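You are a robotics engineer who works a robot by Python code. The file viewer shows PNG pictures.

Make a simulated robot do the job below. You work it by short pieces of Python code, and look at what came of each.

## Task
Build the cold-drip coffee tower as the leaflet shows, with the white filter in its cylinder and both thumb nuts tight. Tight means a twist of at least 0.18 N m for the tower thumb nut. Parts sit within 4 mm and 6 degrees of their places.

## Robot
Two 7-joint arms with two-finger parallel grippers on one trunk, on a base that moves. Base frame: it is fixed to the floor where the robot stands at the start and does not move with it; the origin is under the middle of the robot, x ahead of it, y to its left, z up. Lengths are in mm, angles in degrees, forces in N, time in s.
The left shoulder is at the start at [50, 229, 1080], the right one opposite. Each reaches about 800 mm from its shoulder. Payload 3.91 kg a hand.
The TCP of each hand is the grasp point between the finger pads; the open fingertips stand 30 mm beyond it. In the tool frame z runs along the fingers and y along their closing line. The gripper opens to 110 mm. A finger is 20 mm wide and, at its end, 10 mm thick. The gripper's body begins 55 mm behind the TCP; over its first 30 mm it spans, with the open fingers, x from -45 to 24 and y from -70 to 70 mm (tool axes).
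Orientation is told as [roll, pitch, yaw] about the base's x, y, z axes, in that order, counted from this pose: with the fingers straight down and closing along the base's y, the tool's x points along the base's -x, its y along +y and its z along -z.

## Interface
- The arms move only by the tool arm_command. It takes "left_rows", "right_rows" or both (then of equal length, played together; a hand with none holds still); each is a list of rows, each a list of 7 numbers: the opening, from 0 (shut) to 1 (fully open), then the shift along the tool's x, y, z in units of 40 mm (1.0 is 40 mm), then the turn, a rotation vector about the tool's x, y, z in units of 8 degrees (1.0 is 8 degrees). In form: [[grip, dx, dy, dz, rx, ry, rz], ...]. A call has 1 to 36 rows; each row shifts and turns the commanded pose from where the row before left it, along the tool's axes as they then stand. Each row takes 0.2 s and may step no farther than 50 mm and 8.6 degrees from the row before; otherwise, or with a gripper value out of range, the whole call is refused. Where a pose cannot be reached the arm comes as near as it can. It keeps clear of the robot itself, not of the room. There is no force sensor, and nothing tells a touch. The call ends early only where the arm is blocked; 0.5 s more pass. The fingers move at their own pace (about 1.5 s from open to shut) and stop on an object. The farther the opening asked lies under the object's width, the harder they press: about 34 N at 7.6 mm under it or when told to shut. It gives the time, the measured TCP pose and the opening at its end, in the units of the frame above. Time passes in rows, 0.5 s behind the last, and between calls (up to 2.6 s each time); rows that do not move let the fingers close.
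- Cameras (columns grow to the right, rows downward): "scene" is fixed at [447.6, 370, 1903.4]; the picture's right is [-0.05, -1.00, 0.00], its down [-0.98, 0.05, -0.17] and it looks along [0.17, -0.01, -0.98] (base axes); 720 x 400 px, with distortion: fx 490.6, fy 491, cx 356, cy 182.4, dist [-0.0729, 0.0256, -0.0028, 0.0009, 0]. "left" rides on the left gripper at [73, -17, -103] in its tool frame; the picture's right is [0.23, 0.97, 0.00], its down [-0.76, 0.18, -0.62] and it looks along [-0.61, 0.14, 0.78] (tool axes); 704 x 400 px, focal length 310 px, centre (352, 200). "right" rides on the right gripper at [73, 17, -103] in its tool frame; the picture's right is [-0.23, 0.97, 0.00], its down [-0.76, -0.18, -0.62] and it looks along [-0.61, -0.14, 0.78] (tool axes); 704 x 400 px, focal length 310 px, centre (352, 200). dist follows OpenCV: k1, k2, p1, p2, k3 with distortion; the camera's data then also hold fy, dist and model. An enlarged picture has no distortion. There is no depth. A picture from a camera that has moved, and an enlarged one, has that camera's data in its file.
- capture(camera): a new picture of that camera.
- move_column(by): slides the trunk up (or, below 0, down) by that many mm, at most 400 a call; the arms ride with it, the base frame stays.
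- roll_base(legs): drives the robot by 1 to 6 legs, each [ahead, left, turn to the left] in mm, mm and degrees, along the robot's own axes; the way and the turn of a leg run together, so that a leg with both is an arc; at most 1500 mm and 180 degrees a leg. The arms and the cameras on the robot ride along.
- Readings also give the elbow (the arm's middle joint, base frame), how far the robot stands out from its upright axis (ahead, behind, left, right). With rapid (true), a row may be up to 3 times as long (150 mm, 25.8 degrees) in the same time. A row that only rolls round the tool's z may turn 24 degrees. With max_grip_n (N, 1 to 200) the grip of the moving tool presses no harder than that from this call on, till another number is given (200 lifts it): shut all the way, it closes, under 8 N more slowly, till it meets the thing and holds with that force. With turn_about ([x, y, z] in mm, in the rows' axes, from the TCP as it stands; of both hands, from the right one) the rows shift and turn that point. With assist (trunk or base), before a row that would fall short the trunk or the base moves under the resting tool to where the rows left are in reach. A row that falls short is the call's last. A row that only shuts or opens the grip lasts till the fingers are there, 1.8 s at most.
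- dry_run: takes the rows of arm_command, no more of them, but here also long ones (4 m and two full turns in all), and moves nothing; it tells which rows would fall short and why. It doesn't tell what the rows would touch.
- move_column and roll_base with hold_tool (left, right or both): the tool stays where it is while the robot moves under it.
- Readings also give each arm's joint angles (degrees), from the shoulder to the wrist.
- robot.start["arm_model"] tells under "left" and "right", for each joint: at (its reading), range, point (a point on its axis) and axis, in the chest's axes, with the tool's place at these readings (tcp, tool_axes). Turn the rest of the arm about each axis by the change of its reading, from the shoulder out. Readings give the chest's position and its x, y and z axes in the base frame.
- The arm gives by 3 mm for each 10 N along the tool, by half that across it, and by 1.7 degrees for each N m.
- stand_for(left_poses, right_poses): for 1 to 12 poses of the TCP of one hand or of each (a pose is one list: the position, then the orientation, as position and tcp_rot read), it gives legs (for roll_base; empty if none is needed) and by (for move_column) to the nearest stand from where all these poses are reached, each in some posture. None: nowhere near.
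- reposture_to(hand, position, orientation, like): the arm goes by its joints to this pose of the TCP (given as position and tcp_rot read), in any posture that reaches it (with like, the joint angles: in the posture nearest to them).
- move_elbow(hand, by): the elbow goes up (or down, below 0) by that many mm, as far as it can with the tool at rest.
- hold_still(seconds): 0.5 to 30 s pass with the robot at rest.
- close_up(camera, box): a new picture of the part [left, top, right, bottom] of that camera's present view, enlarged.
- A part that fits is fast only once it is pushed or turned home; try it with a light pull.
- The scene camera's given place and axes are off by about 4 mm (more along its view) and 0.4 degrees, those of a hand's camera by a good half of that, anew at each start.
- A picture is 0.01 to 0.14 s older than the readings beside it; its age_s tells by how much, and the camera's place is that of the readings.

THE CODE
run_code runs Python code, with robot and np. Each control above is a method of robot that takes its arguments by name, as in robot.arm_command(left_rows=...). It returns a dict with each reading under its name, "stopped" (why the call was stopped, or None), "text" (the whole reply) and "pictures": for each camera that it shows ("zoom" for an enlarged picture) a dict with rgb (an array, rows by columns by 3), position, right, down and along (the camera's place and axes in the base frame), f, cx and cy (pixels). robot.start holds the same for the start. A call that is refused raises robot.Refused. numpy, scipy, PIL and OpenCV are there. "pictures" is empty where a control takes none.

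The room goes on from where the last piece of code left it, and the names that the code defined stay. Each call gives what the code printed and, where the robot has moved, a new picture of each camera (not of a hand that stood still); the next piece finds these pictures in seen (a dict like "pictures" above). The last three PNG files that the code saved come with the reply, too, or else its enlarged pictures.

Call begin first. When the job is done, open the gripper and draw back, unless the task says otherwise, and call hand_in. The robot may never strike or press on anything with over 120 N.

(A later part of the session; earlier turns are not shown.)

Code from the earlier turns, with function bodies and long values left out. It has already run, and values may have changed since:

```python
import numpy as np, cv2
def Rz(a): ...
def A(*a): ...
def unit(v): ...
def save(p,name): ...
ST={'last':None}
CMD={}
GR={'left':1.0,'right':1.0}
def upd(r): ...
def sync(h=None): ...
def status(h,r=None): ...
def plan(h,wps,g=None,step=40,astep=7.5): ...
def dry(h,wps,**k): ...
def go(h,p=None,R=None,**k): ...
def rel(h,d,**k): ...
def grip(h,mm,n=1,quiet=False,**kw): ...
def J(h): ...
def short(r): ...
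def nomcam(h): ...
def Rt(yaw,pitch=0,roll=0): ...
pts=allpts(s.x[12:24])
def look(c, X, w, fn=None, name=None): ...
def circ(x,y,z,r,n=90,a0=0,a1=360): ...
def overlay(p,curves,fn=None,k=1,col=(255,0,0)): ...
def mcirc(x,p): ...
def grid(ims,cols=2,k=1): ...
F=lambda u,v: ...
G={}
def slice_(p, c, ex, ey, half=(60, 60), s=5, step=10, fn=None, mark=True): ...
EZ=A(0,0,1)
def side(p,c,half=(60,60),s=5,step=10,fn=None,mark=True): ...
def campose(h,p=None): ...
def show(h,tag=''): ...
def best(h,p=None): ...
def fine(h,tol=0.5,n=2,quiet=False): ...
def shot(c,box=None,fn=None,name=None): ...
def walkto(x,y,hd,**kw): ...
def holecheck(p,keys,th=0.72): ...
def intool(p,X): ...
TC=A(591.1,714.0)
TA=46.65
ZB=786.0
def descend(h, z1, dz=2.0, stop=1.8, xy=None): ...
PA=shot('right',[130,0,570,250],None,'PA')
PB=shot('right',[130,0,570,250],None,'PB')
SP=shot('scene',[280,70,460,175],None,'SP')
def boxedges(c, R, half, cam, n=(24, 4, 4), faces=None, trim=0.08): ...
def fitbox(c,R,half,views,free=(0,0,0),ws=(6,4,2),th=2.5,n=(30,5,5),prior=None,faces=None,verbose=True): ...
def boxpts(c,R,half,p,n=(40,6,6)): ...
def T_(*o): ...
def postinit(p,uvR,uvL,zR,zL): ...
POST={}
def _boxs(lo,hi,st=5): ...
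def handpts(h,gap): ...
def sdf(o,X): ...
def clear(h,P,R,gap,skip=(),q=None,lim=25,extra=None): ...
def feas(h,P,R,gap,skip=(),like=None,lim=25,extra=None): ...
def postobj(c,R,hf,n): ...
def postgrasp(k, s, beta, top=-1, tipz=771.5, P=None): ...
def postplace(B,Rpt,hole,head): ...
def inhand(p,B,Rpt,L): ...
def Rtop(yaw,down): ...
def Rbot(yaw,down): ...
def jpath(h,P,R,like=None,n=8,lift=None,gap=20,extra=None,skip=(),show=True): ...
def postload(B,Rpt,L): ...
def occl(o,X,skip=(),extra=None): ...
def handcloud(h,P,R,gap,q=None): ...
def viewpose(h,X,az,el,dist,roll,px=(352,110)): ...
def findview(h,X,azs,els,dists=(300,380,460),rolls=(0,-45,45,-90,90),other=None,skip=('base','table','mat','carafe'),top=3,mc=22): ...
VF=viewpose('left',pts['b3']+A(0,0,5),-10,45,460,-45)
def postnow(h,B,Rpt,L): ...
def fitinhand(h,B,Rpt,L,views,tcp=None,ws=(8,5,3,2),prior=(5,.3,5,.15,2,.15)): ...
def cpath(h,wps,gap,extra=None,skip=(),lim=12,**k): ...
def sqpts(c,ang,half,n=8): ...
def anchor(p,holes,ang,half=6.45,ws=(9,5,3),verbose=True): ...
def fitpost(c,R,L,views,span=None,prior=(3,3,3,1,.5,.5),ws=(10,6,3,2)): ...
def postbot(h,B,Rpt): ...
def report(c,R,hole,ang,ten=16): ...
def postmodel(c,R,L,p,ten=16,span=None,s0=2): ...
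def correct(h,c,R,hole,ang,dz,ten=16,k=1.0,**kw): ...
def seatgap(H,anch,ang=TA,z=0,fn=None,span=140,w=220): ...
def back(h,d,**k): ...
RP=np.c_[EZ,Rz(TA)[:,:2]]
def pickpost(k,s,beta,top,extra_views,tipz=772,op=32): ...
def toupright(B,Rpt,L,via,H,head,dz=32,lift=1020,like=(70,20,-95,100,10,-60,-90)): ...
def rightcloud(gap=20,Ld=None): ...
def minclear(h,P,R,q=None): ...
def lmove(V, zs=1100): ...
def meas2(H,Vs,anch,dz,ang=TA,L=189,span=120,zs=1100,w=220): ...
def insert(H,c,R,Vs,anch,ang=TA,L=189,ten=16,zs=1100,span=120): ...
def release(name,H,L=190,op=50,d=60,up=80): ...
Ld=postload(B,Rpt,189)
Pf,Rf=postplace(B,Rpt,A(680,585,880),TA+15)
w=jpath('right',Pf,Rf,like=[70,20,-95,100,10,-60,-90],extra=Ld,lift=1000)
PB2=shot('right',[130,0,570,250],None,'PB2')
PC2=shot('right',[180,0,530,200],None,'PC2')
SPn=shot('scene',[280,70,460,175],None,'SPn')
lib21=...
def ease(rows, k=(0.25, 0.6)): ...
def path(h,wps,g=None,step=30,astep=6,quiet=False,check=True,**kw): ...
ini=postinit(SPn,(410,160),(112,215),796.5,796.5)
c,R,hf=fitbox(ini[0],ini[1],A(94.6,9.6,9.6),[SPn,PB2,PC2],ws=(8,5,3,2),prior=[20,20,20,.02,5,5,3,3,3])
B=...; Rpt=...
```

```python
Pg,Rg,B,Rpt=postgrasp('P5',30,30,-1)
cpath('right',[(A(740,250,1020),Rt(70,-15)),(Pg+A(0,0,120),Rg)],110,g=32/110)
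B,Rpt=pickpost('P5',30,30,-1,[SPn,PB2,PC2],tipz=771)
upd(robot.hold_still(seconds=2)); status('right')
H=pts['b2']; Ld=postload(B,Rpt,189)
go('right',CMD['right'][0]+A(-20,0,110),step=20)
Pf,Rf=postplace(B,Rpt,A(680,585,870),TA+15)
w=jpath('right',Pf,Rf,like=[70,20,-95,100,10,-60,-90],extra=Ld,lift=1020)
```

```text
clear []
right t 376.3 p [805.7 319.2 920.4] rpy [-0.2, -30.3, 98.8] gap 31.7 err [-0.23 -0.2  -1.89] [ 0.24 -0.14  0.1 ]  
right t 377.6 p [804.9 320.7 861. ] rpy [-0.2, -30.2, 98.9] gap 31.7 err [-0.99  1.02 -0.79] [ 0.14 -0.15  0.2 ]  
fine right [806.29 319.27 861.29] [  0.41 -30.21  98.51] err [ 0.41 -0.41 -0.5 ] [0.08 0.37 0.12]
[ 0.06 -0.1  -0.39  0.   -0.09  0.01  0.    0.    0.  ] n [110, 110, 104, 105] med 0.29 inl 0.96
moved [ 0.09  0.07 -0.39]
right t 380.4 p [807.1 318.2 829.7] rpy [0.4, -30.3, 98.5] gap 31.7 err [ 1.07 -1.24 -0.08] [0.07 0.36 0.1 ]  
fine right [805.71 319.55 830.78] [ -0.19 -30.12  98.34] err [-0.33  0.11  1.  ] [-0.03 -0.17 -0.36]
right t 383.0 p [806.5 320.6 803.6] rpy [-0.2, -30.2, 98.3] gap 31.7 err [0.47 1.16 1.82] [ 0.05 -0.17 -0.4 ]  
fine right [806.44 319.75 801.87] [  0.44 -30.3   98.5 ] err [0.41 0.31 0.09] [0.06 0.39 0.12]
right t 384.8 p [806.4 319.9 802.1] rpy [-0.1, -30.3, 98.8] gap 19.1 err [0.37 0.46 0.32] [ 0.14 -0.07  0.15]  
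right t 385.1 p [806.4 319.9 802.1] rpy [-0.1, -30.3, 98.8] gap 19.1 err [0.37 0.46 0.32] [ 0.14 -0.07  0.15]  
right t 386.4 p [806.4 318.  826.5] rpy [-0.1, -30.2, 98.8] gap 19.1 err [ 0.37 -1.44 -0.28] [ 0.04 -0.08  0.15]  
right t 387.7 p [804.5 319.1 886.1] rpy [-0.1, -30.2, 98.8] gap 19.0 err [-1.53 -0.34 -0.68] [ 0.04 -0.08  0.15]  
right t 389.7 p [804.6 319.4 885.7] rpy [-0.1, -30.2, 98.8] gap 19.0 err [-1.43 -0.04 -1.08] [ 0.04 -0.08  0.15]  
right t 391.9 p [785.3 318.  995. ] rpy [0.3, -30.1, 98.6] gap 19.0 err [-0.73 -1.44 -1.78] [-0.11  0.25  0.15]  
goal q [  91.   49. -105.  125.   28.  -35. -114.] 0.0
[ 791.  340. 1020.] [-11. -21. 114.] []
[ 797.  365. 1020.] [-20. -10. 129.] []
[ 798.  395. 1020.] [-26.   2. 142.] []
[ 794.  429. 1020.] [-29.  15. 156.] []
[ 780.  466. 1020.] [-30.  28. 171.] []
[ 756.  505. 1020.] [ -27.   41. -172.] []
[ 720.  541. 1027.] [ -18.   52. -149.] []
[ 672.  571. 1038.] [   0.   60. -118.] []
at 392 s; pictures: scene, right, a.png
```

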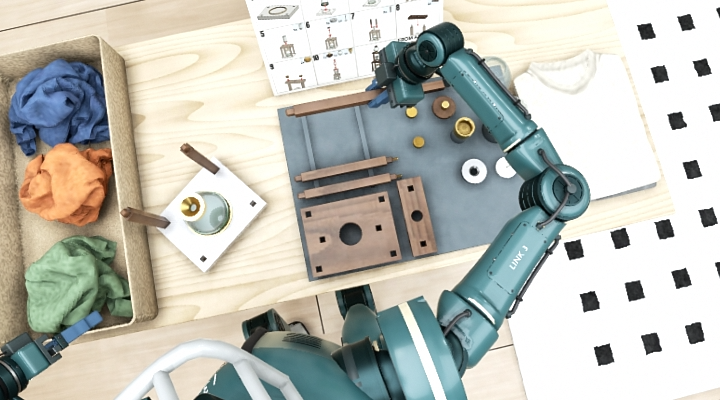

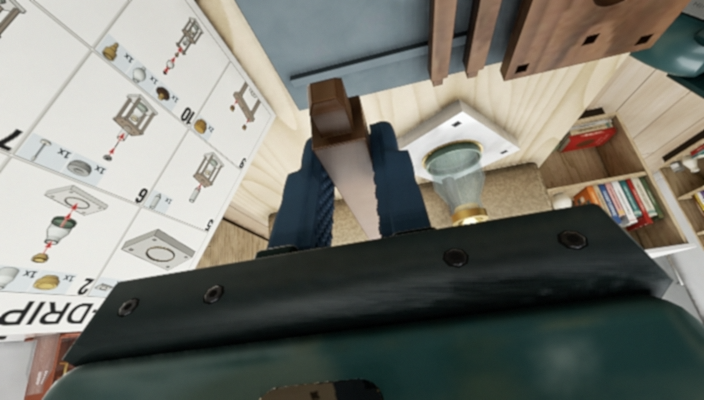

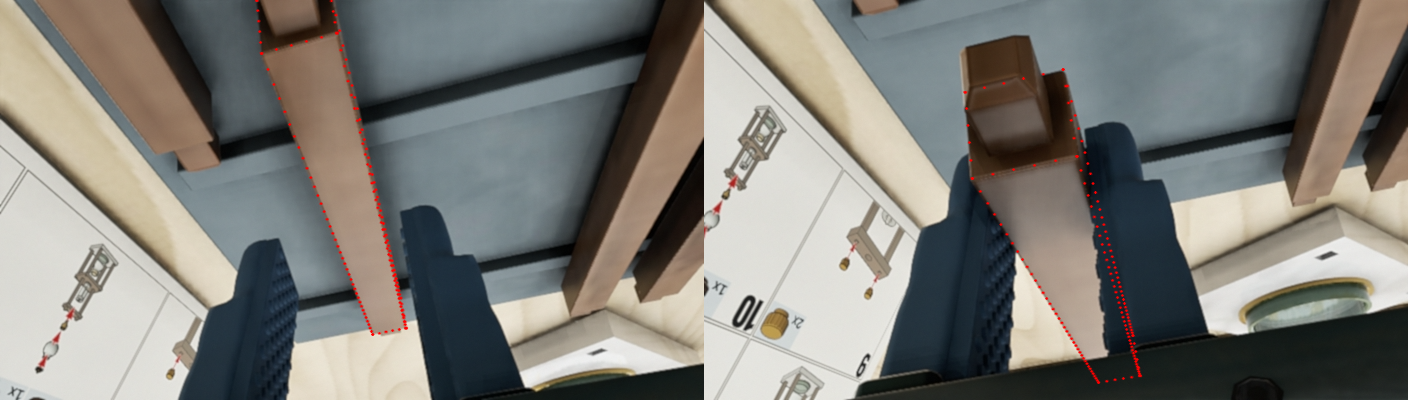

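```python
cpath('right',w,20,Ld,step=25,astep=6); J('right')
cpath('right',[postplace(B,Rpt,A(540,640,860),TA+10),postplace(B,Rpt,A(*H[:2],850),TA),postplace(B,Rpt,H+A(0,0,32),TA)],20,Ld,step=22,skip=('base',)); fine('right'); J('right')
def views(H,azsets,els=(25,35,45,55),mc=40,dists=(380,460),skip=('base','table','mat'),top=4,dz=8,rolls=(0,-45,45,-90,90)):
    oc=rightcloud(); OUT=[]
    for azs in azsets: OUT.append(findview('left',H+A(0,0,dz),azs,els,dists,rolls,other=oc,skip=skip,top=top,mc=mc)); print(len(OUT[-1]))
    return OUT
OUT=views(H,[(-10,-25,-40),(-55,-70),(-85,-100)])
```

```text
clear []
right t 398.8 p [ 671.1  570.3 1035.7] rpy [-0.1, 59.9, -118.3] gap 19.0 err [-1.34 -0.7  -2.69] [-0.06  0.09  0.14]  
right [74.6, 50.2, -87.0, 125.2, 34.4, -40.7, -128.7] elbow [587.6, 122.7, 1144.0] chest [204.6, 479.9, 1200.7]
clear [(23.7, 'carafe', 'load'), (29.1, 'carafe1', 'load')]
right t 402.4 p [475.5 713.9 986.5] rpy [-0.1, 59.9, -133.2] gap 19.0 err [-1.02 -1.06  0.07] [-0.04  0.11  0.24]  
fine right [476.02 714.74 986.8 ] [   0.71   60.07 -133.03] err [-0.5  -0.22  0.37] [-0.19 -0.31 -0.3 ]
right [59.3, -0.8, -96.7, 119.5, -0.4, -95.7, -98.5] elbow [567.5, 380.3, 1040.7] chest [204.5, 480.0, 1200.7]
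(-25, 45, 380, -90) [331. 832. 970.] [-52.  15.  49.] [  95.  124. -121.  135.  125.  -52.   25.]
(-25, 35, 380, -90) [306. 843. 935.] [-62.  12.  47.] [ 107.  134. -136.  126.  128.  -61.    7.]
(-25, 45, 460, -90) [ 280.  856. 1027.] [-52.  15.  49.] [  95.  138. -106.  135.  132.  -71.   24.]
(-40, 55, 460, -90) [ 354.  877. 1065.] [-42.  18.  37.] [ 96. 110. -95. 125. 133. -80.  38.]
17
(-55, 55, 380, -45) [ 432.  851. 1013.] [-29.  -4. -14.] [ 94.  82. -99. 118. 118. -80.   0.]
(-55, 55, 380, 0) [ 423.  832. 1021.] [ -5. -13. -55.] [ 98.  82. -97. 133. 101. -80. -24.]
(-70, 55, 380, -45) [ 466.  862. 1013.] [-29.  -4. -29.] [ 93.  71. -98. 107. 119. -87. -14.]
(-70, 55, 380, 0) [ 452.  845. 1021.] [ -5. -13. -70.] [ 97.  76. -97. 123. 104. -82. -42.]
24
(-85, 55, 380, -45) [ 501.  863. 1013.] [-29.  -4. -44.] [ 92.  60. -97.  96. 119. -94. -27.]
(-85, 45, 380, 0) [481. 887. 996.] [ -5. -23. -85.] [ 91.  73. -96. 106. 112. -82. -73.]
(-85, 55, 460, -45) [ 497.  908. 1078.] [-29.  -4. -44.] [  99.   62.  -94.   90.  121. -106.  -30.]
(-85, 55, 460, -90) [ 499.  927. 1065.] [-42.  18.  -8.] [  94.   62.  -96.   77.  133. -108.    2.]
25
at 404 s; pictures: scene, right
```

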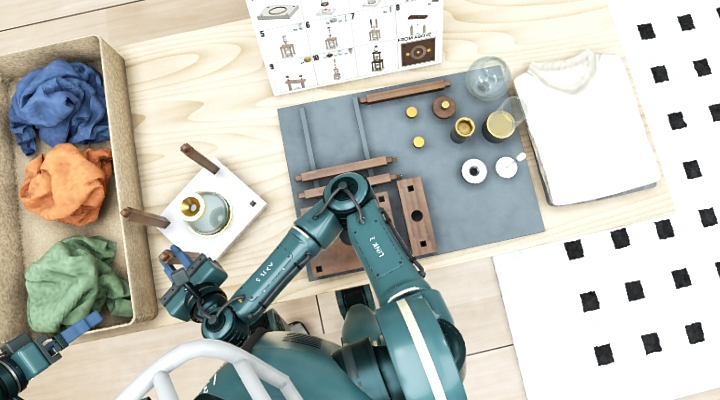

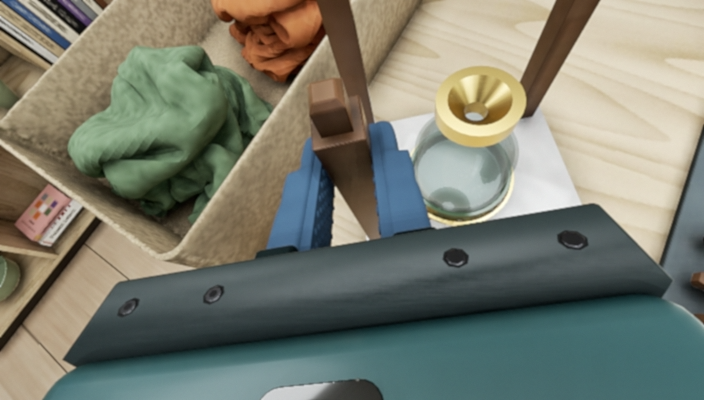

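```python
V1=viewpose('left',H+A(0,0,8),-40,55,460,-90); V2=viewpose('left',H+A(0,0,8),-85,45,460,-45)
feas('left',*V2,110,lim=60); print(occl(V2[0]+V2[1]@nomcam('left')[0],H+A(0,0,8),('base','table')))
V1=viewpose('left',H+A(0,0,8),-25,45,460,-90)
c,R=meas2(H,[V1,V2],[H],32,zs=1080)
```

```text
left [ 493.43  954.76 1042.71] q [  92.   64.  -94.   77.  124. -107.  -46.] e 0.0 []
None
to right arm 92
clear []
[ 0.81 -0.78  0.04] n [32] med 0.04 inl 1.0
to right arm 120
clear []
[ 0.97 -1.45  0.27] n [32] med 0.04 inl 1.0
[-0.58 -0.33  0.07 -0.07 -0.35 -0.21] n [97, 99] med 0.26 inl 0.96
tip-hole [-0.47 -0.36 16.07] lean [-0.4   0.09] yaw -0.07
at 413 s; pictures: scene, left, a.png
```

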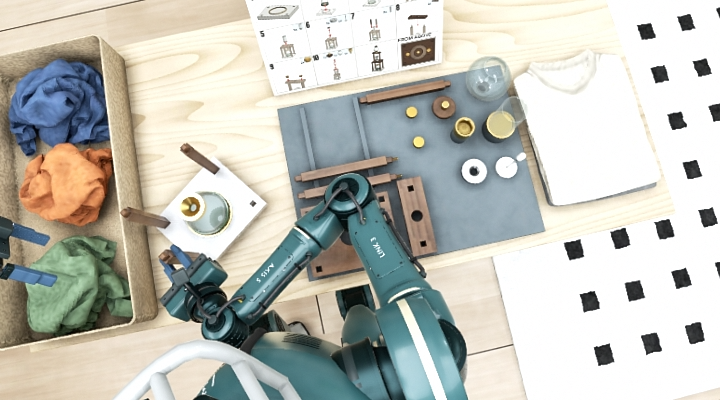

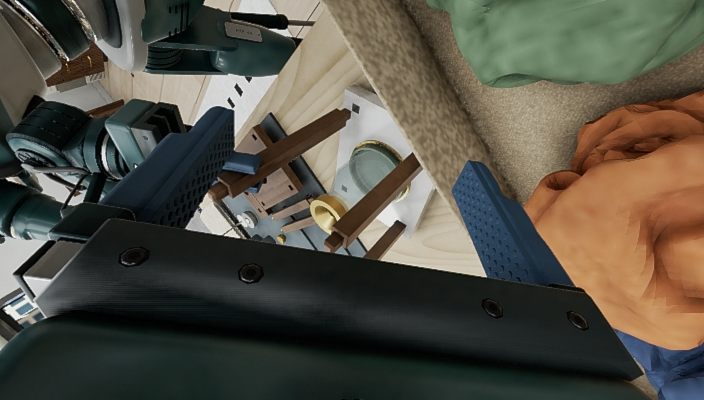

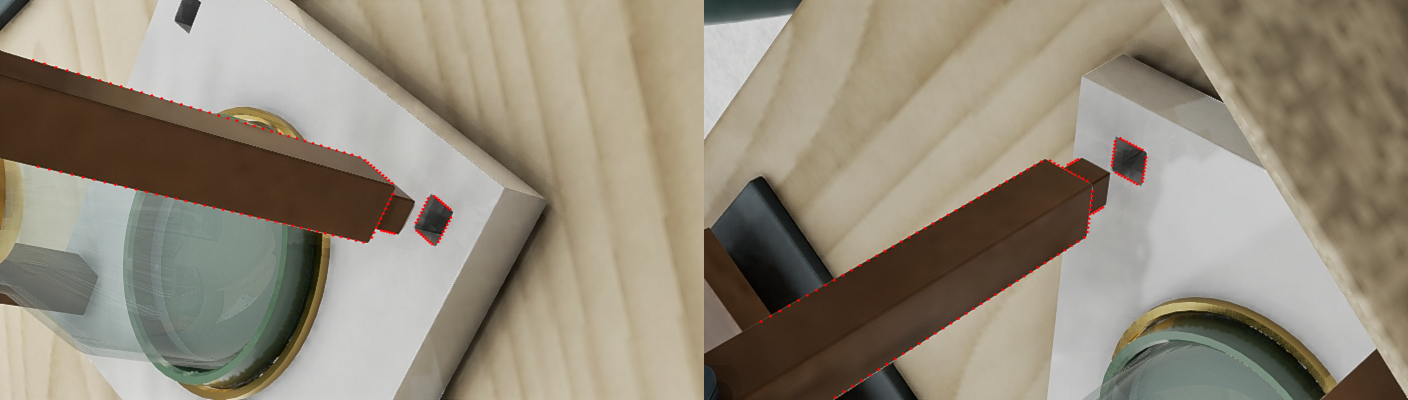

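```python
d=insert(H,c,R,[V2,V1],[H],zs=1060)
q=look('left',H+A(0,0,10),90); side(q,H+A(0,0,10),(40,25),8,fn='b.png');
P,R=CMD['right']; dry('right',[(P-R[:,2]*45,R),(P-R[:,2]*45+A(0,0,80),R),(A(600,560,1060),Rtop(75,45))])
```

```text
right t 413.8 p [478.  715.1 974.7] rpy [-0.1, 59.9, -133.6] gap 19.0 err [-0.28  0.09  0.29] [-0.13 -0.29 -0.23]  
[ 0.82 -0.23  1.32] n [26] med 0.23 inl 0.88
to right arm 124
clear []
[-0.31 -0.26 -0.38] n [28] med 0.23 inl 0.89
[-0.12  0.54  0.49  0.12  0.09  0.01] n [101, 98] med 0.26 inl 0.97
tip-hole [-0.14  0.56  4.49] lean [ 0.08 -0.05] yaw 0.12
z 969.4 err [0.06 0.25 1.17] fk [-0.05 -1.26 -0.04] [-0.15 -0.31 -0.34] 19.0 
z 966.9 err [ 0.01 -1.06  0.48] fk [-1.44 -0.87 -0.57] [-0.17 -0.3  -0.39] 19.0 
z 964.4 err [-0.27  0.02  1.31] fk [-0.94 -0.56 -0.53] [-0.11 -0.28 -0.31] 19.0 
z 961.9 err [-0.5   0.27  0.45] fk [-1.16 -0.7  -0.69] [-0.17 -0.22 -0.31] 19.0 
z 959.4 err [-0.75 -0.25 -0.04] fk [-1.17 -0.48 -0.61] [-0.13 -0.29 -0.3 ] 19.0 
z 956.9 err [-1.01  1.5  -0.53] fk [-1.29 -0.45 -1.34] [-0.15 -0.24 -0.25] 19.0 
z 954.4 err [-0.76  0.09 -0.29] fk [-1.39 -0.51 -0.3 ] [-0.2  -0.27 -0.28] 19.0 
z 951.9 err [-1.76 -0.22  3.13] fk [-1.98 -0.83  2.43] [-0.02 -0.44 -0.3 ] 19.0 
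depth commanded 18.0 lag 3.132417092377068
right hand would fall short: row 1, 2 (row 1: the arm would meet the robot's body; short by 14.0 mm and 0.0 degrees; another posture of the arm reaches the last pose; with assist the robot looks for a place from which the rows are in reach)
at 425 s; pictures: scene, right, left, a.png, b.png
```

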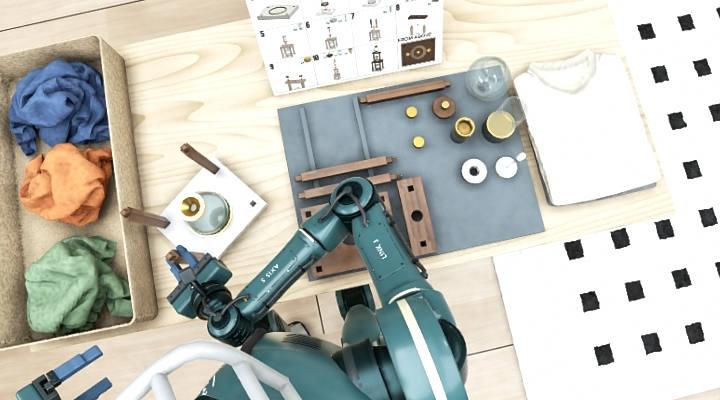

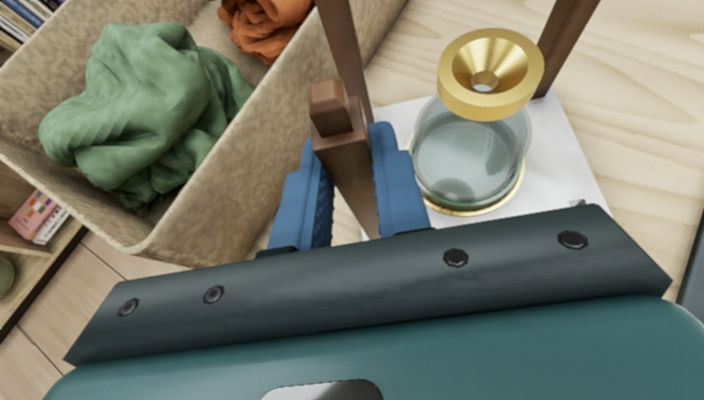

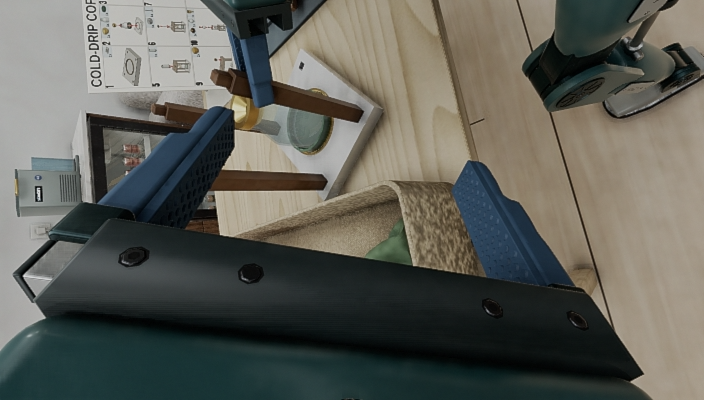

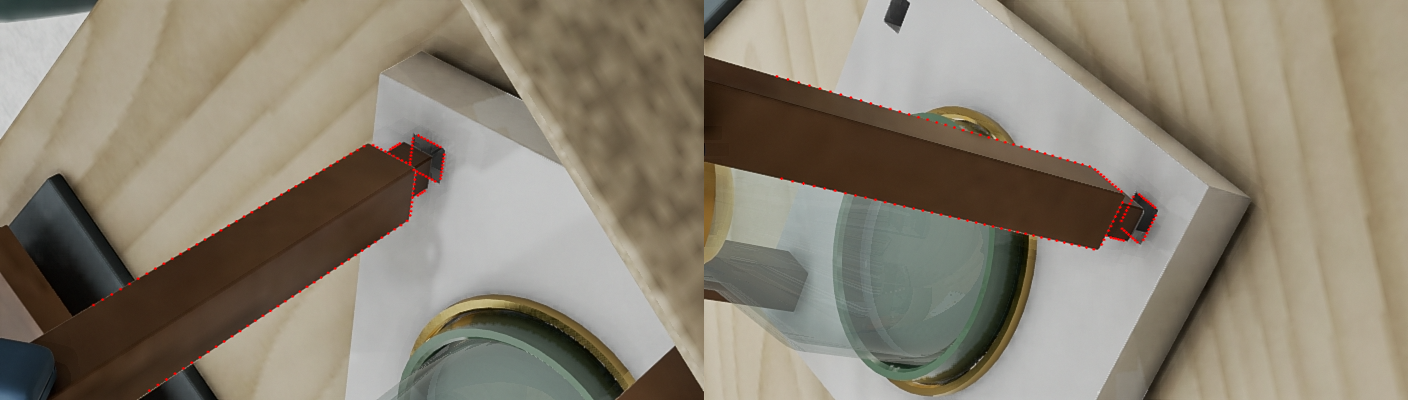

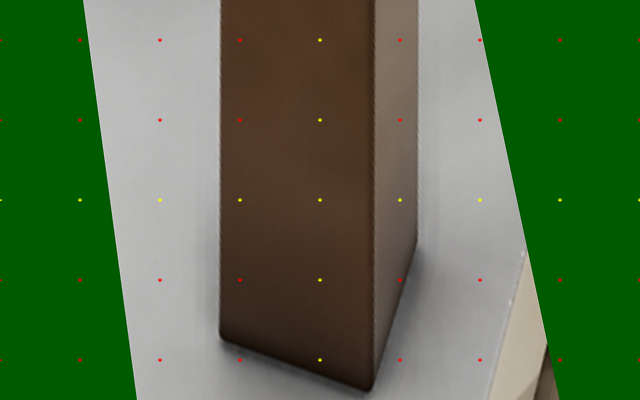

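```python
rel('right',(0,0,1.5),quiet=True); grip('right',56); postobj(H+A(0,0,95),RP,A(95,10,10),'T2')
cpath('right',[(CMD['right'][0]+A(0,0,95),None)],56,step=15)
cpath('right',[(A(620,600,1060),Rtop(70,45))],56); J('right')
for s,b,top in [(45,30,1),(35,30,1),(60,15,-1),(75,20,-1),(70,10,-1)]:
    Pg,Rg,B,Rpt=postgrasp('P6',s,b,top); print(s,b,top); qg=feas('right',Pg,Rg,32,skip=['P6'],like=[80,60,-90,90,90,-70,-50 if top<0 else 120],lim=30)
    for hd in (TA,TA+90): feas('right',*postplace(B,Rpt,pts['b1'],hd),20,like=[70,20,-95,100,10,-60,-90],lim=30)
```

```text
right t 425.9 p [477.4 713.5 953. ] rpy [-0.3, 59.9, -133.7] gap 56.3 err [-1.   -1.04 -0.42] [-0.06 -0.22 -0.16]  
clear [(16.4, 'T2', 'finger'), (20.3, 'T2t', 'finger')]
right t 428.1 p [ 477.4  713.9 1048.6] rpy [-0.3, 59.9, -133.7] gap 56.3 err [-1.   -0.64  0.18] [-0.06 -0.22 -0.16]  
clear []
right t 430.3 p [ 618.6  598.7 1059.9] rpy [0.0, 45.3, -110.3] gap 56.3 err [-1.4 -1.3 -0.1] [ 0.28 -0.1  -0.3 ]  
right [72.6, 38.9, -73.7, 125.0, 57.4, -63.3, -145.4] elbow [610.0, 177.9, 1134.7] chest [205.2, 479.8, 1204.7]
45 30 1
right [854.51 304.21 802.25] q [  72.   24. -108.   42.   70.  -78.  128.] e 0.0 [(2.8, 'mat', 'finger'), (7.5, 'table', 'finger')]
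right [593.93 594.6  941.83] q [  66.   33. -105.  128.   -4.  -69.  -92.] e 0.0 []
right [626.22 595.53 941.83] q [  88.   26. -119.   78.  -14.   58. -108.] e 0.0 []
35 30 1
right [853.01 314.14 802.25] q [  72.   23. -108.   42.   70.  -79.  128.] e 0.0 [(2.8, 'mat', 'finger'), (7.5, 'table', 'finger')]
right [593.87 594.54 951.88] q [  67.   33. -104.  129.   -2.  -70.  -93.] e 0.0 []
right [626.28 595.48 951.88] q [  89.   27. -119.   79.  -14.   58. -107.] e 0.0 []
60 15 -1
right [869.78 203.56 802.69] q [  64.   37.  -80.   19.  104.  -72. -105.] e 0.1 [(-27.9, 'globe', 'cam'), (-24.2, 'globe1', 'cam'), (2.8, 'mat', 'finger'), (7.5, 'table', 'finger'), (15.8, 'lid', 'finger'), (20.3, 'nut2', 'finger')]
right [594.2  594.9  919.66] q [  56.   34. -108.  121.  -33.  -66.  -82.] e 0.0 []
right [625.93 595.81 919.66] q [  74.   25. -109.   66.  -10.   70. -117.] e 0.0 []
75 20 -1
right [867.87 216.18 802.81] q [  64.   34.  -76.   13.  106.  -75. -110.] e 0.3 [(-32.9, 'globe', 'cam'), (-22.9, 'globe1', 'cam'), (2.8, 'mat', 'finger'), (7.5, 'table', 'finger'), (14.5, 'nut2', 'finger'), (24.8, 'lid', 'finger')]
right [594.05 594.73 906.9 ] q [  57.   33. -108.  121.  -27.  -66.  -84.] e 0.0 []
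right [626.09 595.65 906.9 ] q [  76.   25. -113.   67.  -11.   66. -116.] e 0.0 []
70 10 -1
right [867.97 215.52 802.33] q [ 65.  40. -85.  31. 100. -69. -95.] e 0.1 [(-16.9, 'globe', 'cam'), (-6.3, 'globe1', 'cam'), (2.8, 'mat', 'finger'), (7.5, 'table', 'finger'), (15.8, 'nut2', 'finger'), (24.4, 'lid', 'finger')]
right [594.38 595.08 907.56] q [  55.   33. -111.  117.  -43.  -67.  -76.] e 0.0 []
right [625.74 595.99 907.56] q [  69.   23. -107.   60.   -8.   74. -119.] e 0.0 []
at 430 s; pictures: scene, right
```

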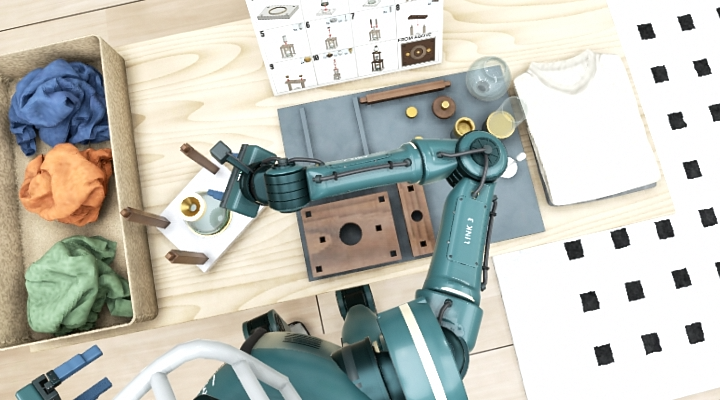

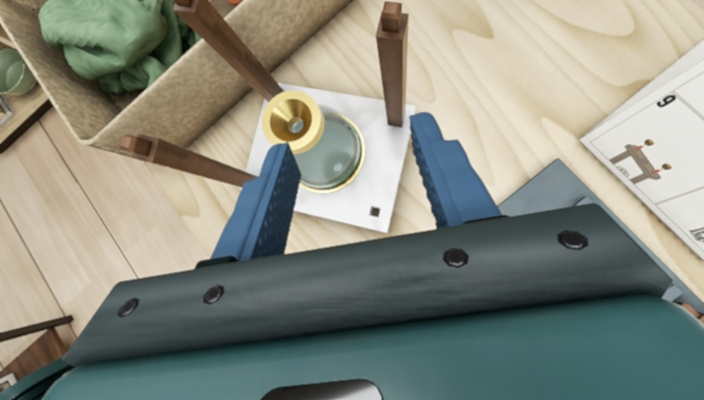

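```python
c,R,hf=POST['P6']; ex=unit(R[:,0]*A(1,1,0)); POST['P6']=(A(c[0],c[1],779.2),np.c_[ex,np.cross(EZ,ex),EZ],hf)
Pg,Rg,B,Rpt=postgrasp('P6',50,22,1,tipz=770.5); qg=feas('right',Pg,Rg,32,skip=['P6'],like=[80,60,-90,90,90,-70,120],lim=30)
cpath('right',[(A(720,420,1050),Rt(170,10))],56,g=32/110); J('right')
w=jpath('right',Pg+A(-20,0,150),Rg,like=qg,lift=1000,n=10)
cpath('right',w,32); J('right')
B,Rpt=pickpost('P6',50,22,1,[SPn,PB2,PC2],tipz=770.5)
H=pts['b1']; Ld=postload(B,Rpt,189)
go('right',CMD['right'][0]+A(-70,0,110),step=20)
Pf,Rf=postplace(B,Rpt,A(690,570,870),TA+10)
w=jpath('right',Pf,Rf,like=[70,20,-95,100,10,-60,-90],extra=Ld,lift=1020,n=12)
```

```text
right [855.9  295.06 801.79] q [  72.   29. -104.   46.   74.  -74.  124.] e 0.0 [(1.8, 'mat', 'finger'), (6.5, 'table', 'finger')]
clear []
right t 434.0 p [ 718.8  419.8 1050.1] rpy [-0.3, 10.0, 170.0] gap 32.0 err [-1.2 -0.2  0.1] [ 0.29 -0.05  0.05]  
right [78.0, 45.8, -68.8, 107.2, 75.2, -103.4, -95.7] elbow [600.1, 147.6, 1160.6] chest [205.2, 479.7, 1204.7]
goal q [  88.   42. -102.   72.   76.  -91.  130.] 0.0
[ 731.  414. 1037.] [ -2.   9. 145.] []
[ 742.  407. 1025.] [ -4.   8. 120.] []
[ 754.  399. 1013.] [-6.  8. 95.] []
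[ 766.  389. 1001.] [-9.  7. 70.] []
[ 778.  377. 1000.] [-11.   4.  45.] []
[ 790.  364. 1000.] [-14.   0.  20.] []
[ 801.  349. 1000.] [-15.  -5.  -5.] []
[ 813.  333. 1000.] [-13. -12. -29.] []
[ 825.  315. 1000.] [ -8. -18. -55.] []
[836. 295. 952.] [  0. -22. -81.] []
clear []
right t 445.4 p [833.8 295.5 951.8] rpy [0.3, -21.9, -81.7] gap 32.0 err [-2.1   0.44  0.01] [ 0.14 -0.26 -0.22]  
right [70.3, 41.9, -71.4, 72.7, 56.7, -103.4, 125.3] elbow [602.1, 162.8, 1134.4] chest [206.2, 479.6, 1206.0]
right t 446.9 p [852.6 294.4 862.5] rpy [0.2, -22.0, -81.4] gap 32.0 err [-3.3  -0.66  0.71] [ 0.03 -0.18  0.05]  
fine right [856.59 295.41 862.81] [ -0.23 -21.94 -81.36] err [0.69 0.34 1.03] [ 0.03  0.22 -0.07]
[-0.13 -0.45 -1.33 -0.    0.33  0.4   0.    0.    0.  ] n [93, 119, 118, 52] med 0.26 inl 0.9
moved [ 0.47 -0.06 -1.33]
right t 449.5 p [855.4 294.3 829. ] rpy [0.0, -22.3, -80.9] gap 32.0 err [-0.48 -1.44 -0.78] [0.03 0.01 0.08]  
fine right [855.86 296.39 830.85] [  0.15 -22.28 -81.12] err [-0.02  0.65  1.07] [ 0.07 -0.13 -0.09]
right t 452.6 p [856.2 296.  802.7] rpy [0.0, -22.2, -81.1] gap 32.0 err [0.32 0.26 0.92] [ 0.13  0.02 -0.12]  
fine right [856.77 294.98 802.2 ] [  0.2  -22.22 -81.18] err [ 0.89 -0.76  0.42] [ 0.14 -0.17 -0.12]
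right t 454.4 p [856.2 295.  801.8] rpy [0.0, -22.8, -81.0] gap 19.1 err [ 0.32 -0.74  0.02] [-0.46 -0.07 -0.02]  
right t 454.7 p [856.1 294.9 801.7] rpy [0.0, -22.8, -81.0] gap 19.1 err [ 0.22 -0.84 -0.08] [-0.46 -0.07 -0.02]  
right t 456.0 p [855.2 296.6 827.5] rpy [0.0, -22.4, -81.1] gap 19.1 err [-0.68  0.86  0.72] [-0.07 -0.01 -0.12]  
right t 457.3 p [856.1 295.5 887.1] rpy [0.0, -22.4, -81.2] gap 19.1 err [ 0.22 -0.24  0.32] [-0.07 -0.01 -0.22]  
right t 459.6 p [786.8 295.5 996. ] rpy [0.0, -22.6, -81.0] gap 19.1 err [ 0.92 -0.24 -0.78] [-0.26 -0.04 -0.02]  
goal q [  76.   54.  -99.  127.    4.  -37. -102.] 0.0
[ 799.  307. 1020.] [ -1. -24. -58.] []
[ 810.  322. 1020.] [ -5. -27. -33.] []
[ 819.  340. 1020.] [-11. -30.  -7.] []
[ 824.  361. 1020.] [-21. -30.  21.] []
[ 824.  384. 1020.] [-33. -26.  49.] []
[ 820.  409. 1020.] [-43. -18.  74.] []
[ 810.  435. 1020.] [-50.  -6.  97.] []
[ 795.  461. 1020.] [-54.   9. 117.] []
[ 773.  487. 1020.] [-55.  25. 137.] []
[ 746.  511. 1020.] [-50.  42. 158.] []
[ 714.  532. 1020.] [ -37.   58. -174.] []
[ 677.  550. 1017.] [   0.   68. -123.] []
at 460 s; pictures: scene, right, a.png
```

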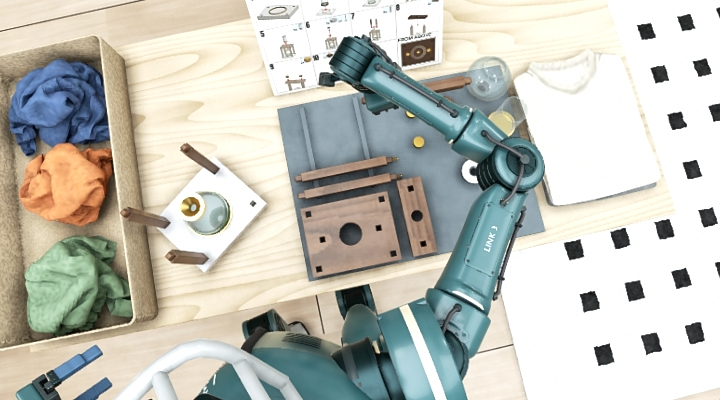

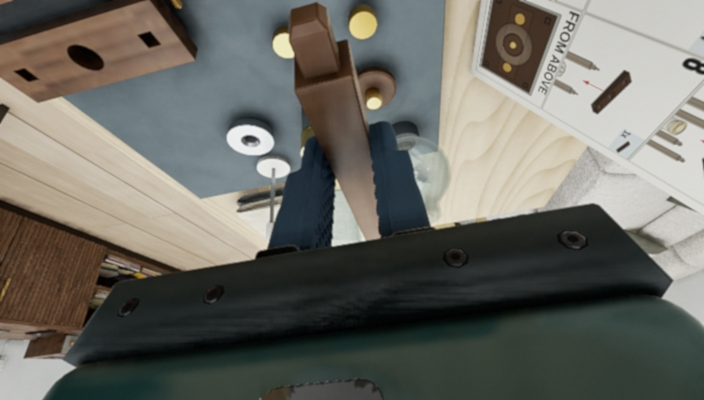

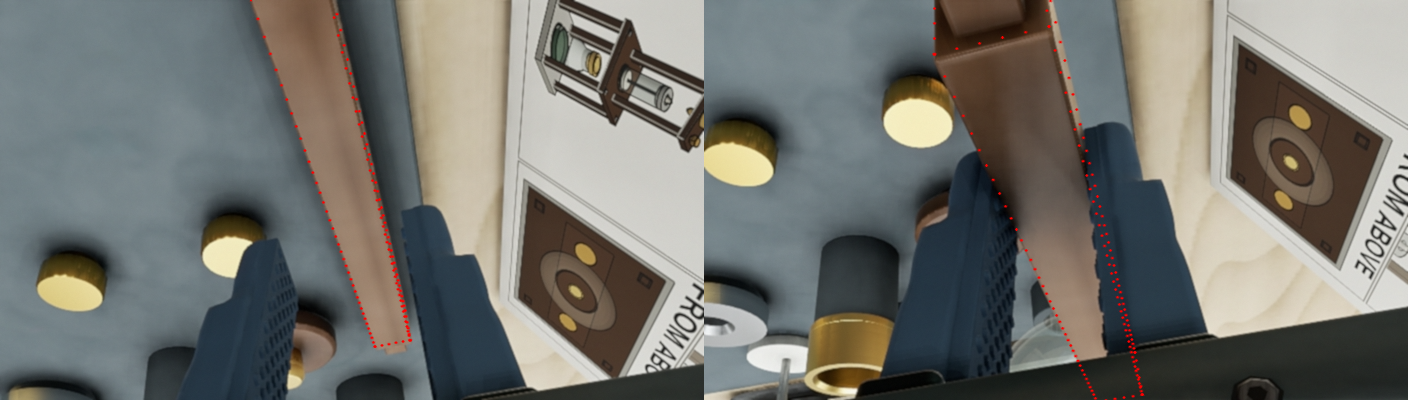

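```python
cpath('right',w,20,Ld,step=25,astep=7); J('right')
cpath('right',[postplace(B,Rpt,A(*H[:2],850),TA),postplace(B,Rpt,H+A(0,0,32),TA)],20,Ld,step=22,skip=('base',)); fine('right'); J('right')
OUT=views(H,[(-10,-25),(-40,-55),(-70,-85,-100)],els=(20,30,40,50,60),dists=(400,480),mc=35)
```

```text
clear []
right t 470.8 p [ 677.1  550.7 1015.5] rpy [-0.3, 67.9, -123.5] gap 19.1 err [ 0.42  0.93 -1.89] [-0.02  0.15  0.13]  
right [100.0, 46.7, -127.0, 126.6, -11.9, -38.0, -72.8] elbow [598.1, 139.4, 1231.0] chest [205.2, 480.6, 1204.8]
clear []
right t 473.0 p [593.  593.  963.2] rpy [0.2, 67.7, -132.8] gap 19.1 err [ 0.02 -0.6  -2.23] [-0.27  0.15  0.36]  
fine right [592.83 594.56 966.09] [   0.35   68.01 -133.11] err [-0.15  0.96  0.66] [-0.08 -0.1  -0.09]
right [84.9, 26.0, -125.2, 129.8, -11.9, -75.0, -69.4] elbow [628.4, 246.3, 1168.6] chest [205.5, 480.7, 1206.3]
(-25, 60, 400, 45) [ 498.  646. 1046.] [ 15.  -0. -66.] [ 108.   28. -101.  133.   85.  -82.   21.]
(-10, 20, 400, -90) [357. 685. 882.] [-77.   7.  59.] [  37.   74. -123.  131.   79.   46.   45.]
(-25, 60, 480, -45) [ 471.  704. 1110.] [-26.  -0.  16.] [112.  62. -98. 133. 115. -67.  67.]
(-25, 60, 480, 0) [ 474.  682. 1117.] [ -5.  -8. -25.] [116.  46. -96. 131. 111. -78.  41.]
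8
(-40, 50, 400, 0) [ 495.  717. 1024.] [ -5. -18. -40.] [  99.   57. -101.  132.   92.  -66.   16.]
(-40, 60, 400, 0) [ 528.  689. 1048.] [ -5.  -8. -40.] [ 105.   42. -101.  121.  101.  -74.   19.]
(-55, 60, 400, 0) [ 551.  708. 1048.] [ -5.  -8. -55.] [ 103.   41. -100.  114.  104.  -77.   -3.]
(-40, 50, 480, -90) [ 449.  784. 1062.] [-47.  16.  36.] [  97.   89. -102.  130.  129.  -56.   51.]
23
(-70, 60, 400, -45) [ 591.  737. 1041.] [-26.  -0. -29.] [  98.   39. -100.   91.  122.  -83.    2.]
(-70, 60, 400, 0) [ 578.  720. 1048.] [ -5.  -8. -70.] [ 102.   39. -100.  105.  107.  -80.  -24.]
(-85, 60, 400, -45) [ 624.  738. 1041.] [-26.  -0. -44.] [  97.   29. -100.   76.  123.  -92.  -16.]
(-100, 50, 400, -45) [ 664.  770. 1016.] [-33.  -8. -58.] [  91.   19. -100.   49.  125. -102.  -48.]
17
at 475 s; pictures: scene, right
```

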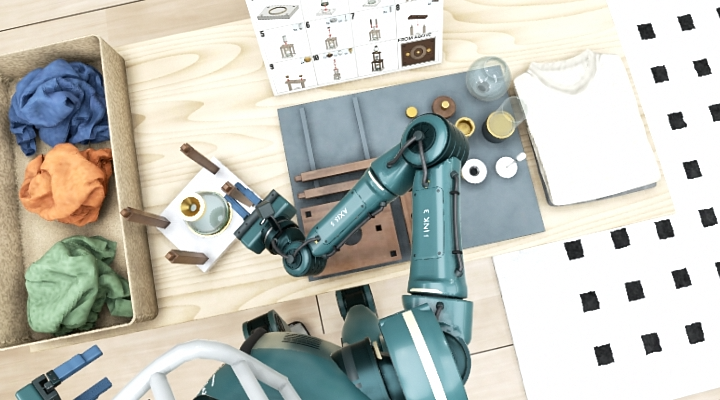

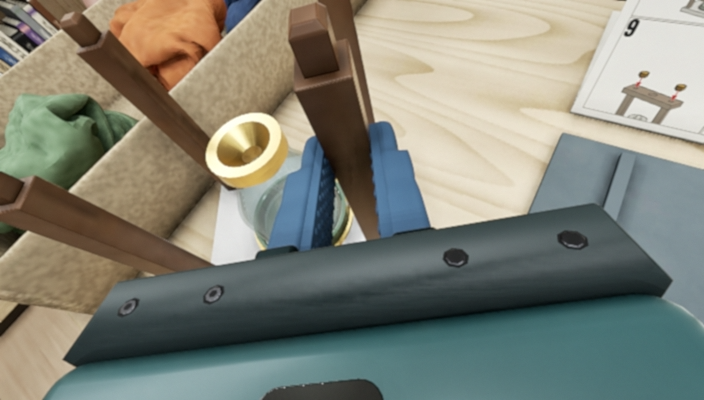

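```python
for o in OUT[2]: print(o[1],o[2].round(0),minclear('left',o[2],o[3],o[4]))
V1=viewpose('left',H+A(0,0,8),-25,60,480,0)
V2=[o for o in OUT[2] if o[1][3] in(0,-45) and o[1][2]==480 and o[1][0]==-100]; V2=sorted(V2,key=lambda o:o[1][1])[0]; print(V2[1]); V2=V2[2:4]
c,R=meas2(H,[V1,V2],[H],32,zs=1115,span=100)
```

```text
(-70, 60, 400, -45) [ 591.  737. 1041.] (38.1, 'T3')
(-70, 60, 400, 0) [ 578.  720. 1048.] (41.0, 'T2t')
(-85, 60, 400, -45) [ 624.  738. 1041.] (56.7, 'T0')
(-100, 50, 400, -45) [ 664.  770. 1016.] (55.2, 'T0')
(-100, 60, 400, -90) [ 663.  748. 1030.] (55.7, 'T0t')
(-70, 60, 480, 45) [ 542.  752. 1115.] (81.3, 'T2t')
(-70, 60, 480, -90) [ 574.  795. 1099.] (44.1, 'T3t')
(-70, 60, 480, 0) [ 564.  757. 1117.] (100.2, 'T2t')
(-70, 60, 480, -45) [ 578.  775. 1110.] (62.8, 'T3t')
(-85, 60, 480, 0) [ 604.  764. 1117.] (104.4, 'T0t')
(-85, 60, 480, -90) [ 623.  798. 1099.] (54.7, 'T3t')
(-100, 50, 480, 0) [ 653.  813. 1086.] (68.2, 'T3t')
(-85, 60, 480, -45) [ 621.  778. 1110.] (88.4, 'T3t')
(-100, 60, 480, 0) [ 643.  760. 1117.] (94.1, 'T0t')
(-100, 40, 480, 0) [ 661.  860. 1045.] (49.1, 'T3t')
(-100, 60, 480, -45) [ 664.  769. 1110.] (95.8, 'T0t')
(-100, 40, 480, 90) [ 627.  880. 1029.] (64.2, 'basket')
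(-100, 40, 480, 0)
to right arm 85
clear []
[ 0.26 -0.93 -0.99] n [30] med 0.05 inl 0.87
to right arm 85
clear []
[-0.32  0.33  0.83] n [32] med 0.25 inl 1.0
[ 0.52  1.28 -2.87  0.56 -0.15 -0.63] n [95, 89] med 0.25 inl 0.93
tip-hole [ 0.67  1.38 13.13] lean [-0.54 -0.36] yaw 0.56
at 484 s; pictures: scene, left, a.png
```

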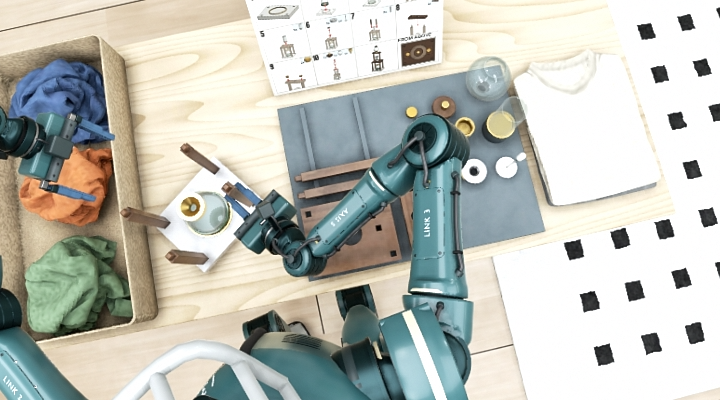

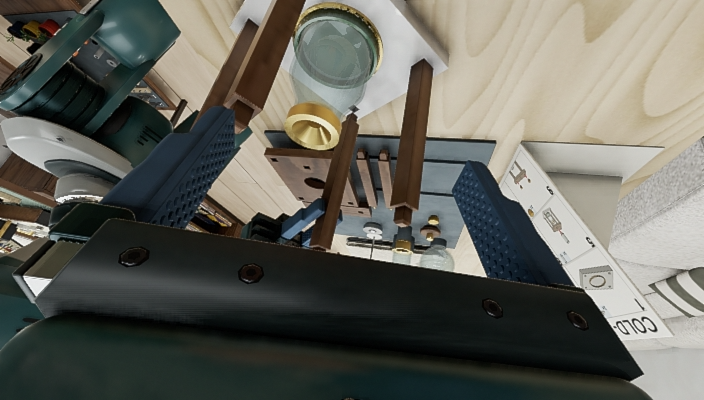

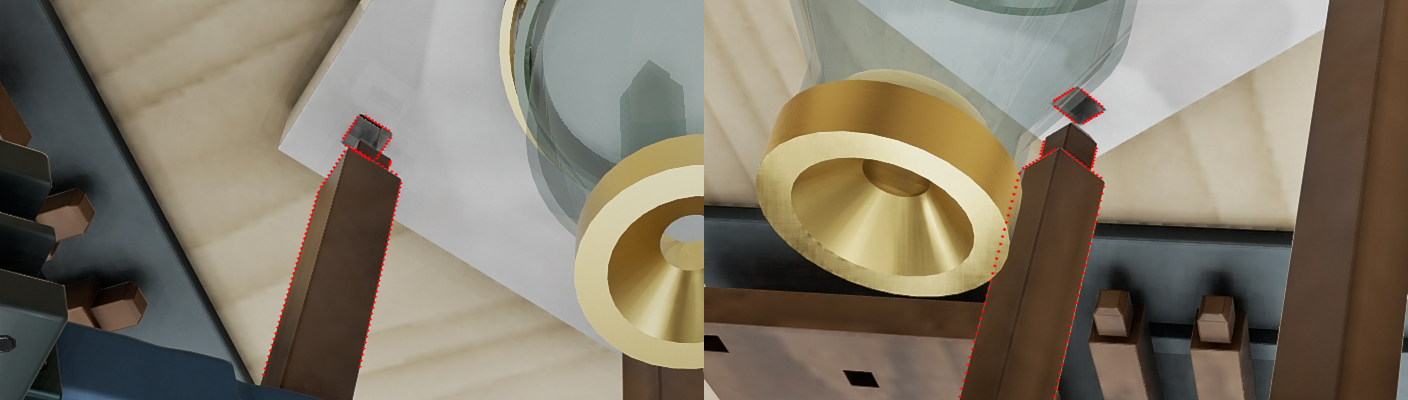

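```python
d=insert(H,c,R,[V2,V1],[H],zs=1115,span=100)
q=look('left',H+A(0,0,10),90); side(q,H+A(0,0,10),(40,25),8,fn='b.png');
```

```text
right t 485.2 p [595.8 594.7 956.2] rpy [0.4, 67.5, -133.9] gap 19.1 err [ 2.1   1.28 -0.37] [-0.11 -0.31 -0.36]  
[-0.2   0.53  1.06] n [25] med 0.3 inl 0.84
to right arm 91
clear []
[ 0.19 -0.13  0.05] n [21] med 0.19 inl 1.0
[ 0.86  0.17  0.26 -0.   -0.09 -0.15] n [93, 95] med 0.24 inl 0.9
tip-hole [0.91 0.18 4.26] lean [-0.16 -0.04] yaw -0.0
z 951.8 err [ 0.13 -0.25  0.53] fk [ 0.81  0.33 -0.24] [-0.02 -0.3  -0.32] 19.1 
z 949.3 err [1.02 0.58 0.53] fk [1.92 0.32 0.19] [-0.08 -0.29 -0.25] 19.1 
z 946.8 err [1.2  1.44 0.51] fk [2.2  1.09 0.31] [-0.18 -0.06 -0.26] 19.1 
z 944.3 err [1.01 2.48 0.44] fk [ 1.28  0.68 -0.02] [-0.16 -0.13 -0.25] 19.1 
z 941.8 err [0.73 0.69 0.5 ] fk [0.91 1.07 0.35] [-0.12 -0.25 -0.33] 19.1 
z 939.3 err [1.03 0.73 0.43] fk [1.86 0.59 0.21] [-0.07 -0.19 -0.23] 19.1 
z 936.8 err [1.68 0.7  0.9 ] fk [ 1.32  0.54 -0.  ] [-0.03 -0.27 -0.22] 19.1 
z 934.3 err [0.46 0.51 1.06] fk [0.85 0.6  1.17] [-0.04 -0.36 -0.3 ] 19.1 
z 933.8 err [0.28 0.44 1.54] fk [0.62 0.53 1.76] [ 0.   -0.43 -0.32] 19.1 
depth commanded 18.5 lag 1.541992164526505
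at 496 s; pictures: scene, right, left, a.png, b.png
```

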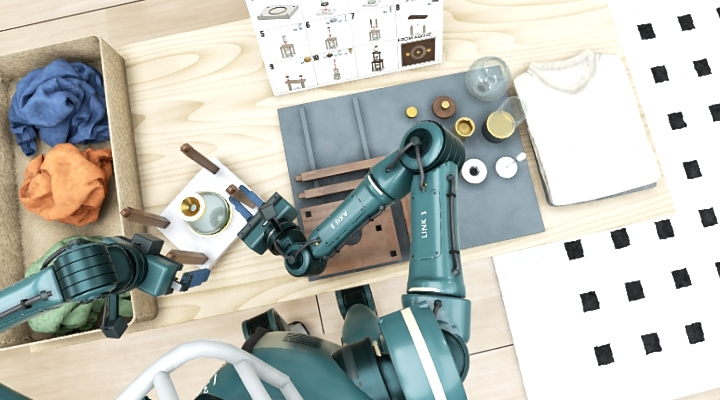

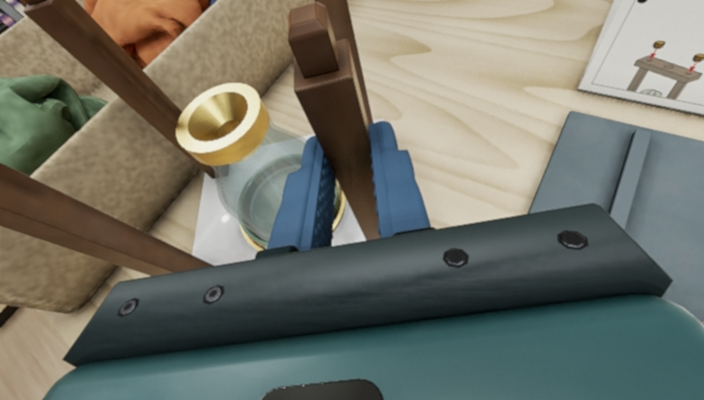

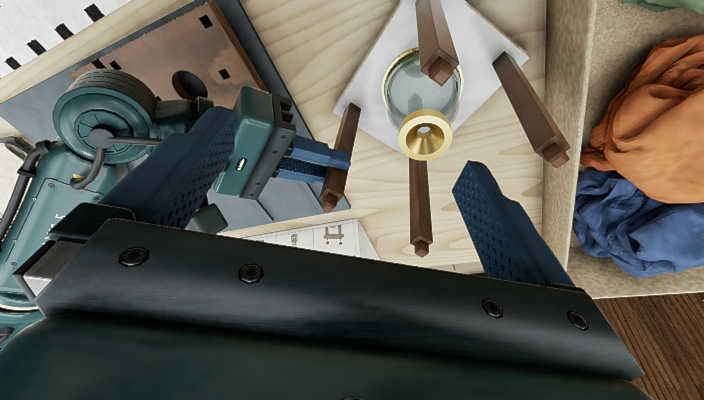

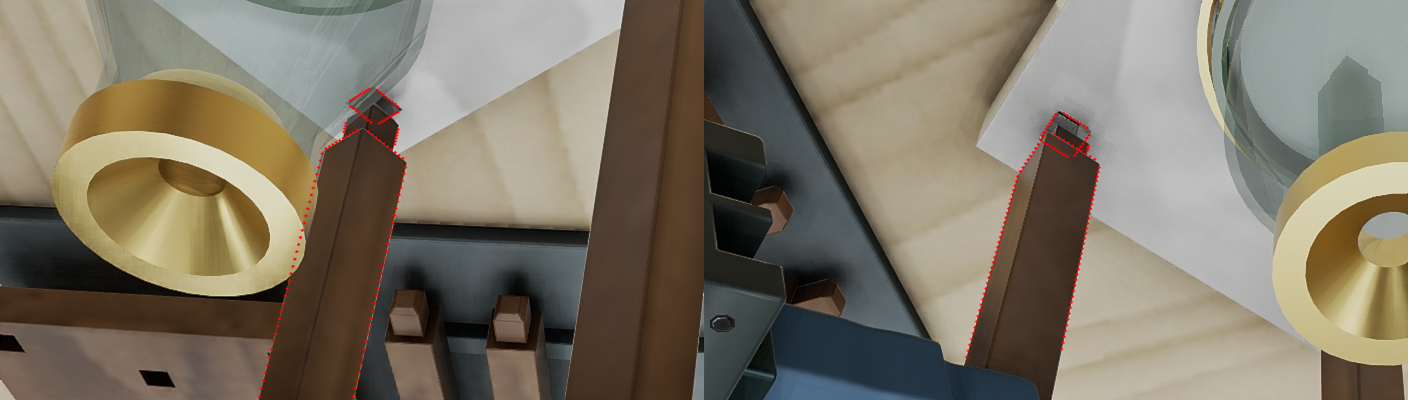

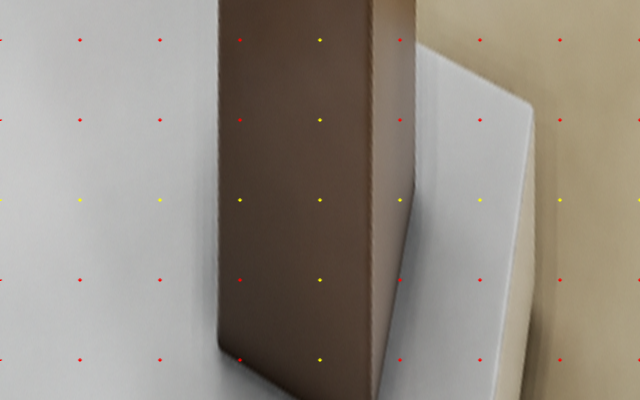

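```python
rel('right',(0,0,1),quiet=True); grip('right',56); postobj(H+A(0,0,95),RP,A(95,10,10),'T1')
P,R=CMD['right']
cpath('right',[(P-R[:,2]*15+A(0,0,10),R),(P-R[:,2]*15+A(0,0,110),R)],56,step=15)
lmove((A(520,740,1130),Rt(-35,-12)),1120)
cpath('right',[(A(640,480,1050),Rtop(80,60))],56); J('right')
ST1=look('scene',(*TC,985),420); QT=shot('left',[130,0,570,250])
ZT=ZB+190
def toppts(c,p): return boxpts(A(c[0],c[1],ZT+6.5),Rz(TA),A(6,6,6.5),p,(8,8,8)),boxpts(A(c[0],c[1],ZT-20),Rz(TA),A(10,10,20),p,(8,8,8))
save(grid([overlay(p,[x for k in('b0','b1','b2','b3') for x in toppts(pts[k],p)]) for p in (ST1,QT)]),'a.png')
```

```text
right t 496.8 p [594.3 593.1 934.5] rpy [0.4, 67.6, -133.9] gap 55.8 err [ 1.37 -0.17 -0.31] [-0.04 -0.38 -0.36]  
clear [(17.6, 'T1', 'finger'), (21.6, 'T1t', 'finger')]
right t 499.5 p [ 582.7  583.2 1051.5] rpy [0.4, 67.6, -133.9] gap 55.8 err [-0.64 -0.08  0.92] [-0.04 -0.38 -0.36]  
to right arm 54
clear []
clear []
right t 504.1 p [ 639.8  478.5 1051.4] rpy [0.6, 30.3, -101.9] gap 55.8 err [-0.2 -1.5  1.4] [ 0.2  -0.57 -2.2 ]  
right [99.4, 58.5, -98.5, 125.2, 89.7, -56.7, -172.9] elbow [569.0, 86.0, 1232.8] chest [205.0, 480.4, 1205.1]
at 504 s; pictures: scene, right, left, a.png
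```

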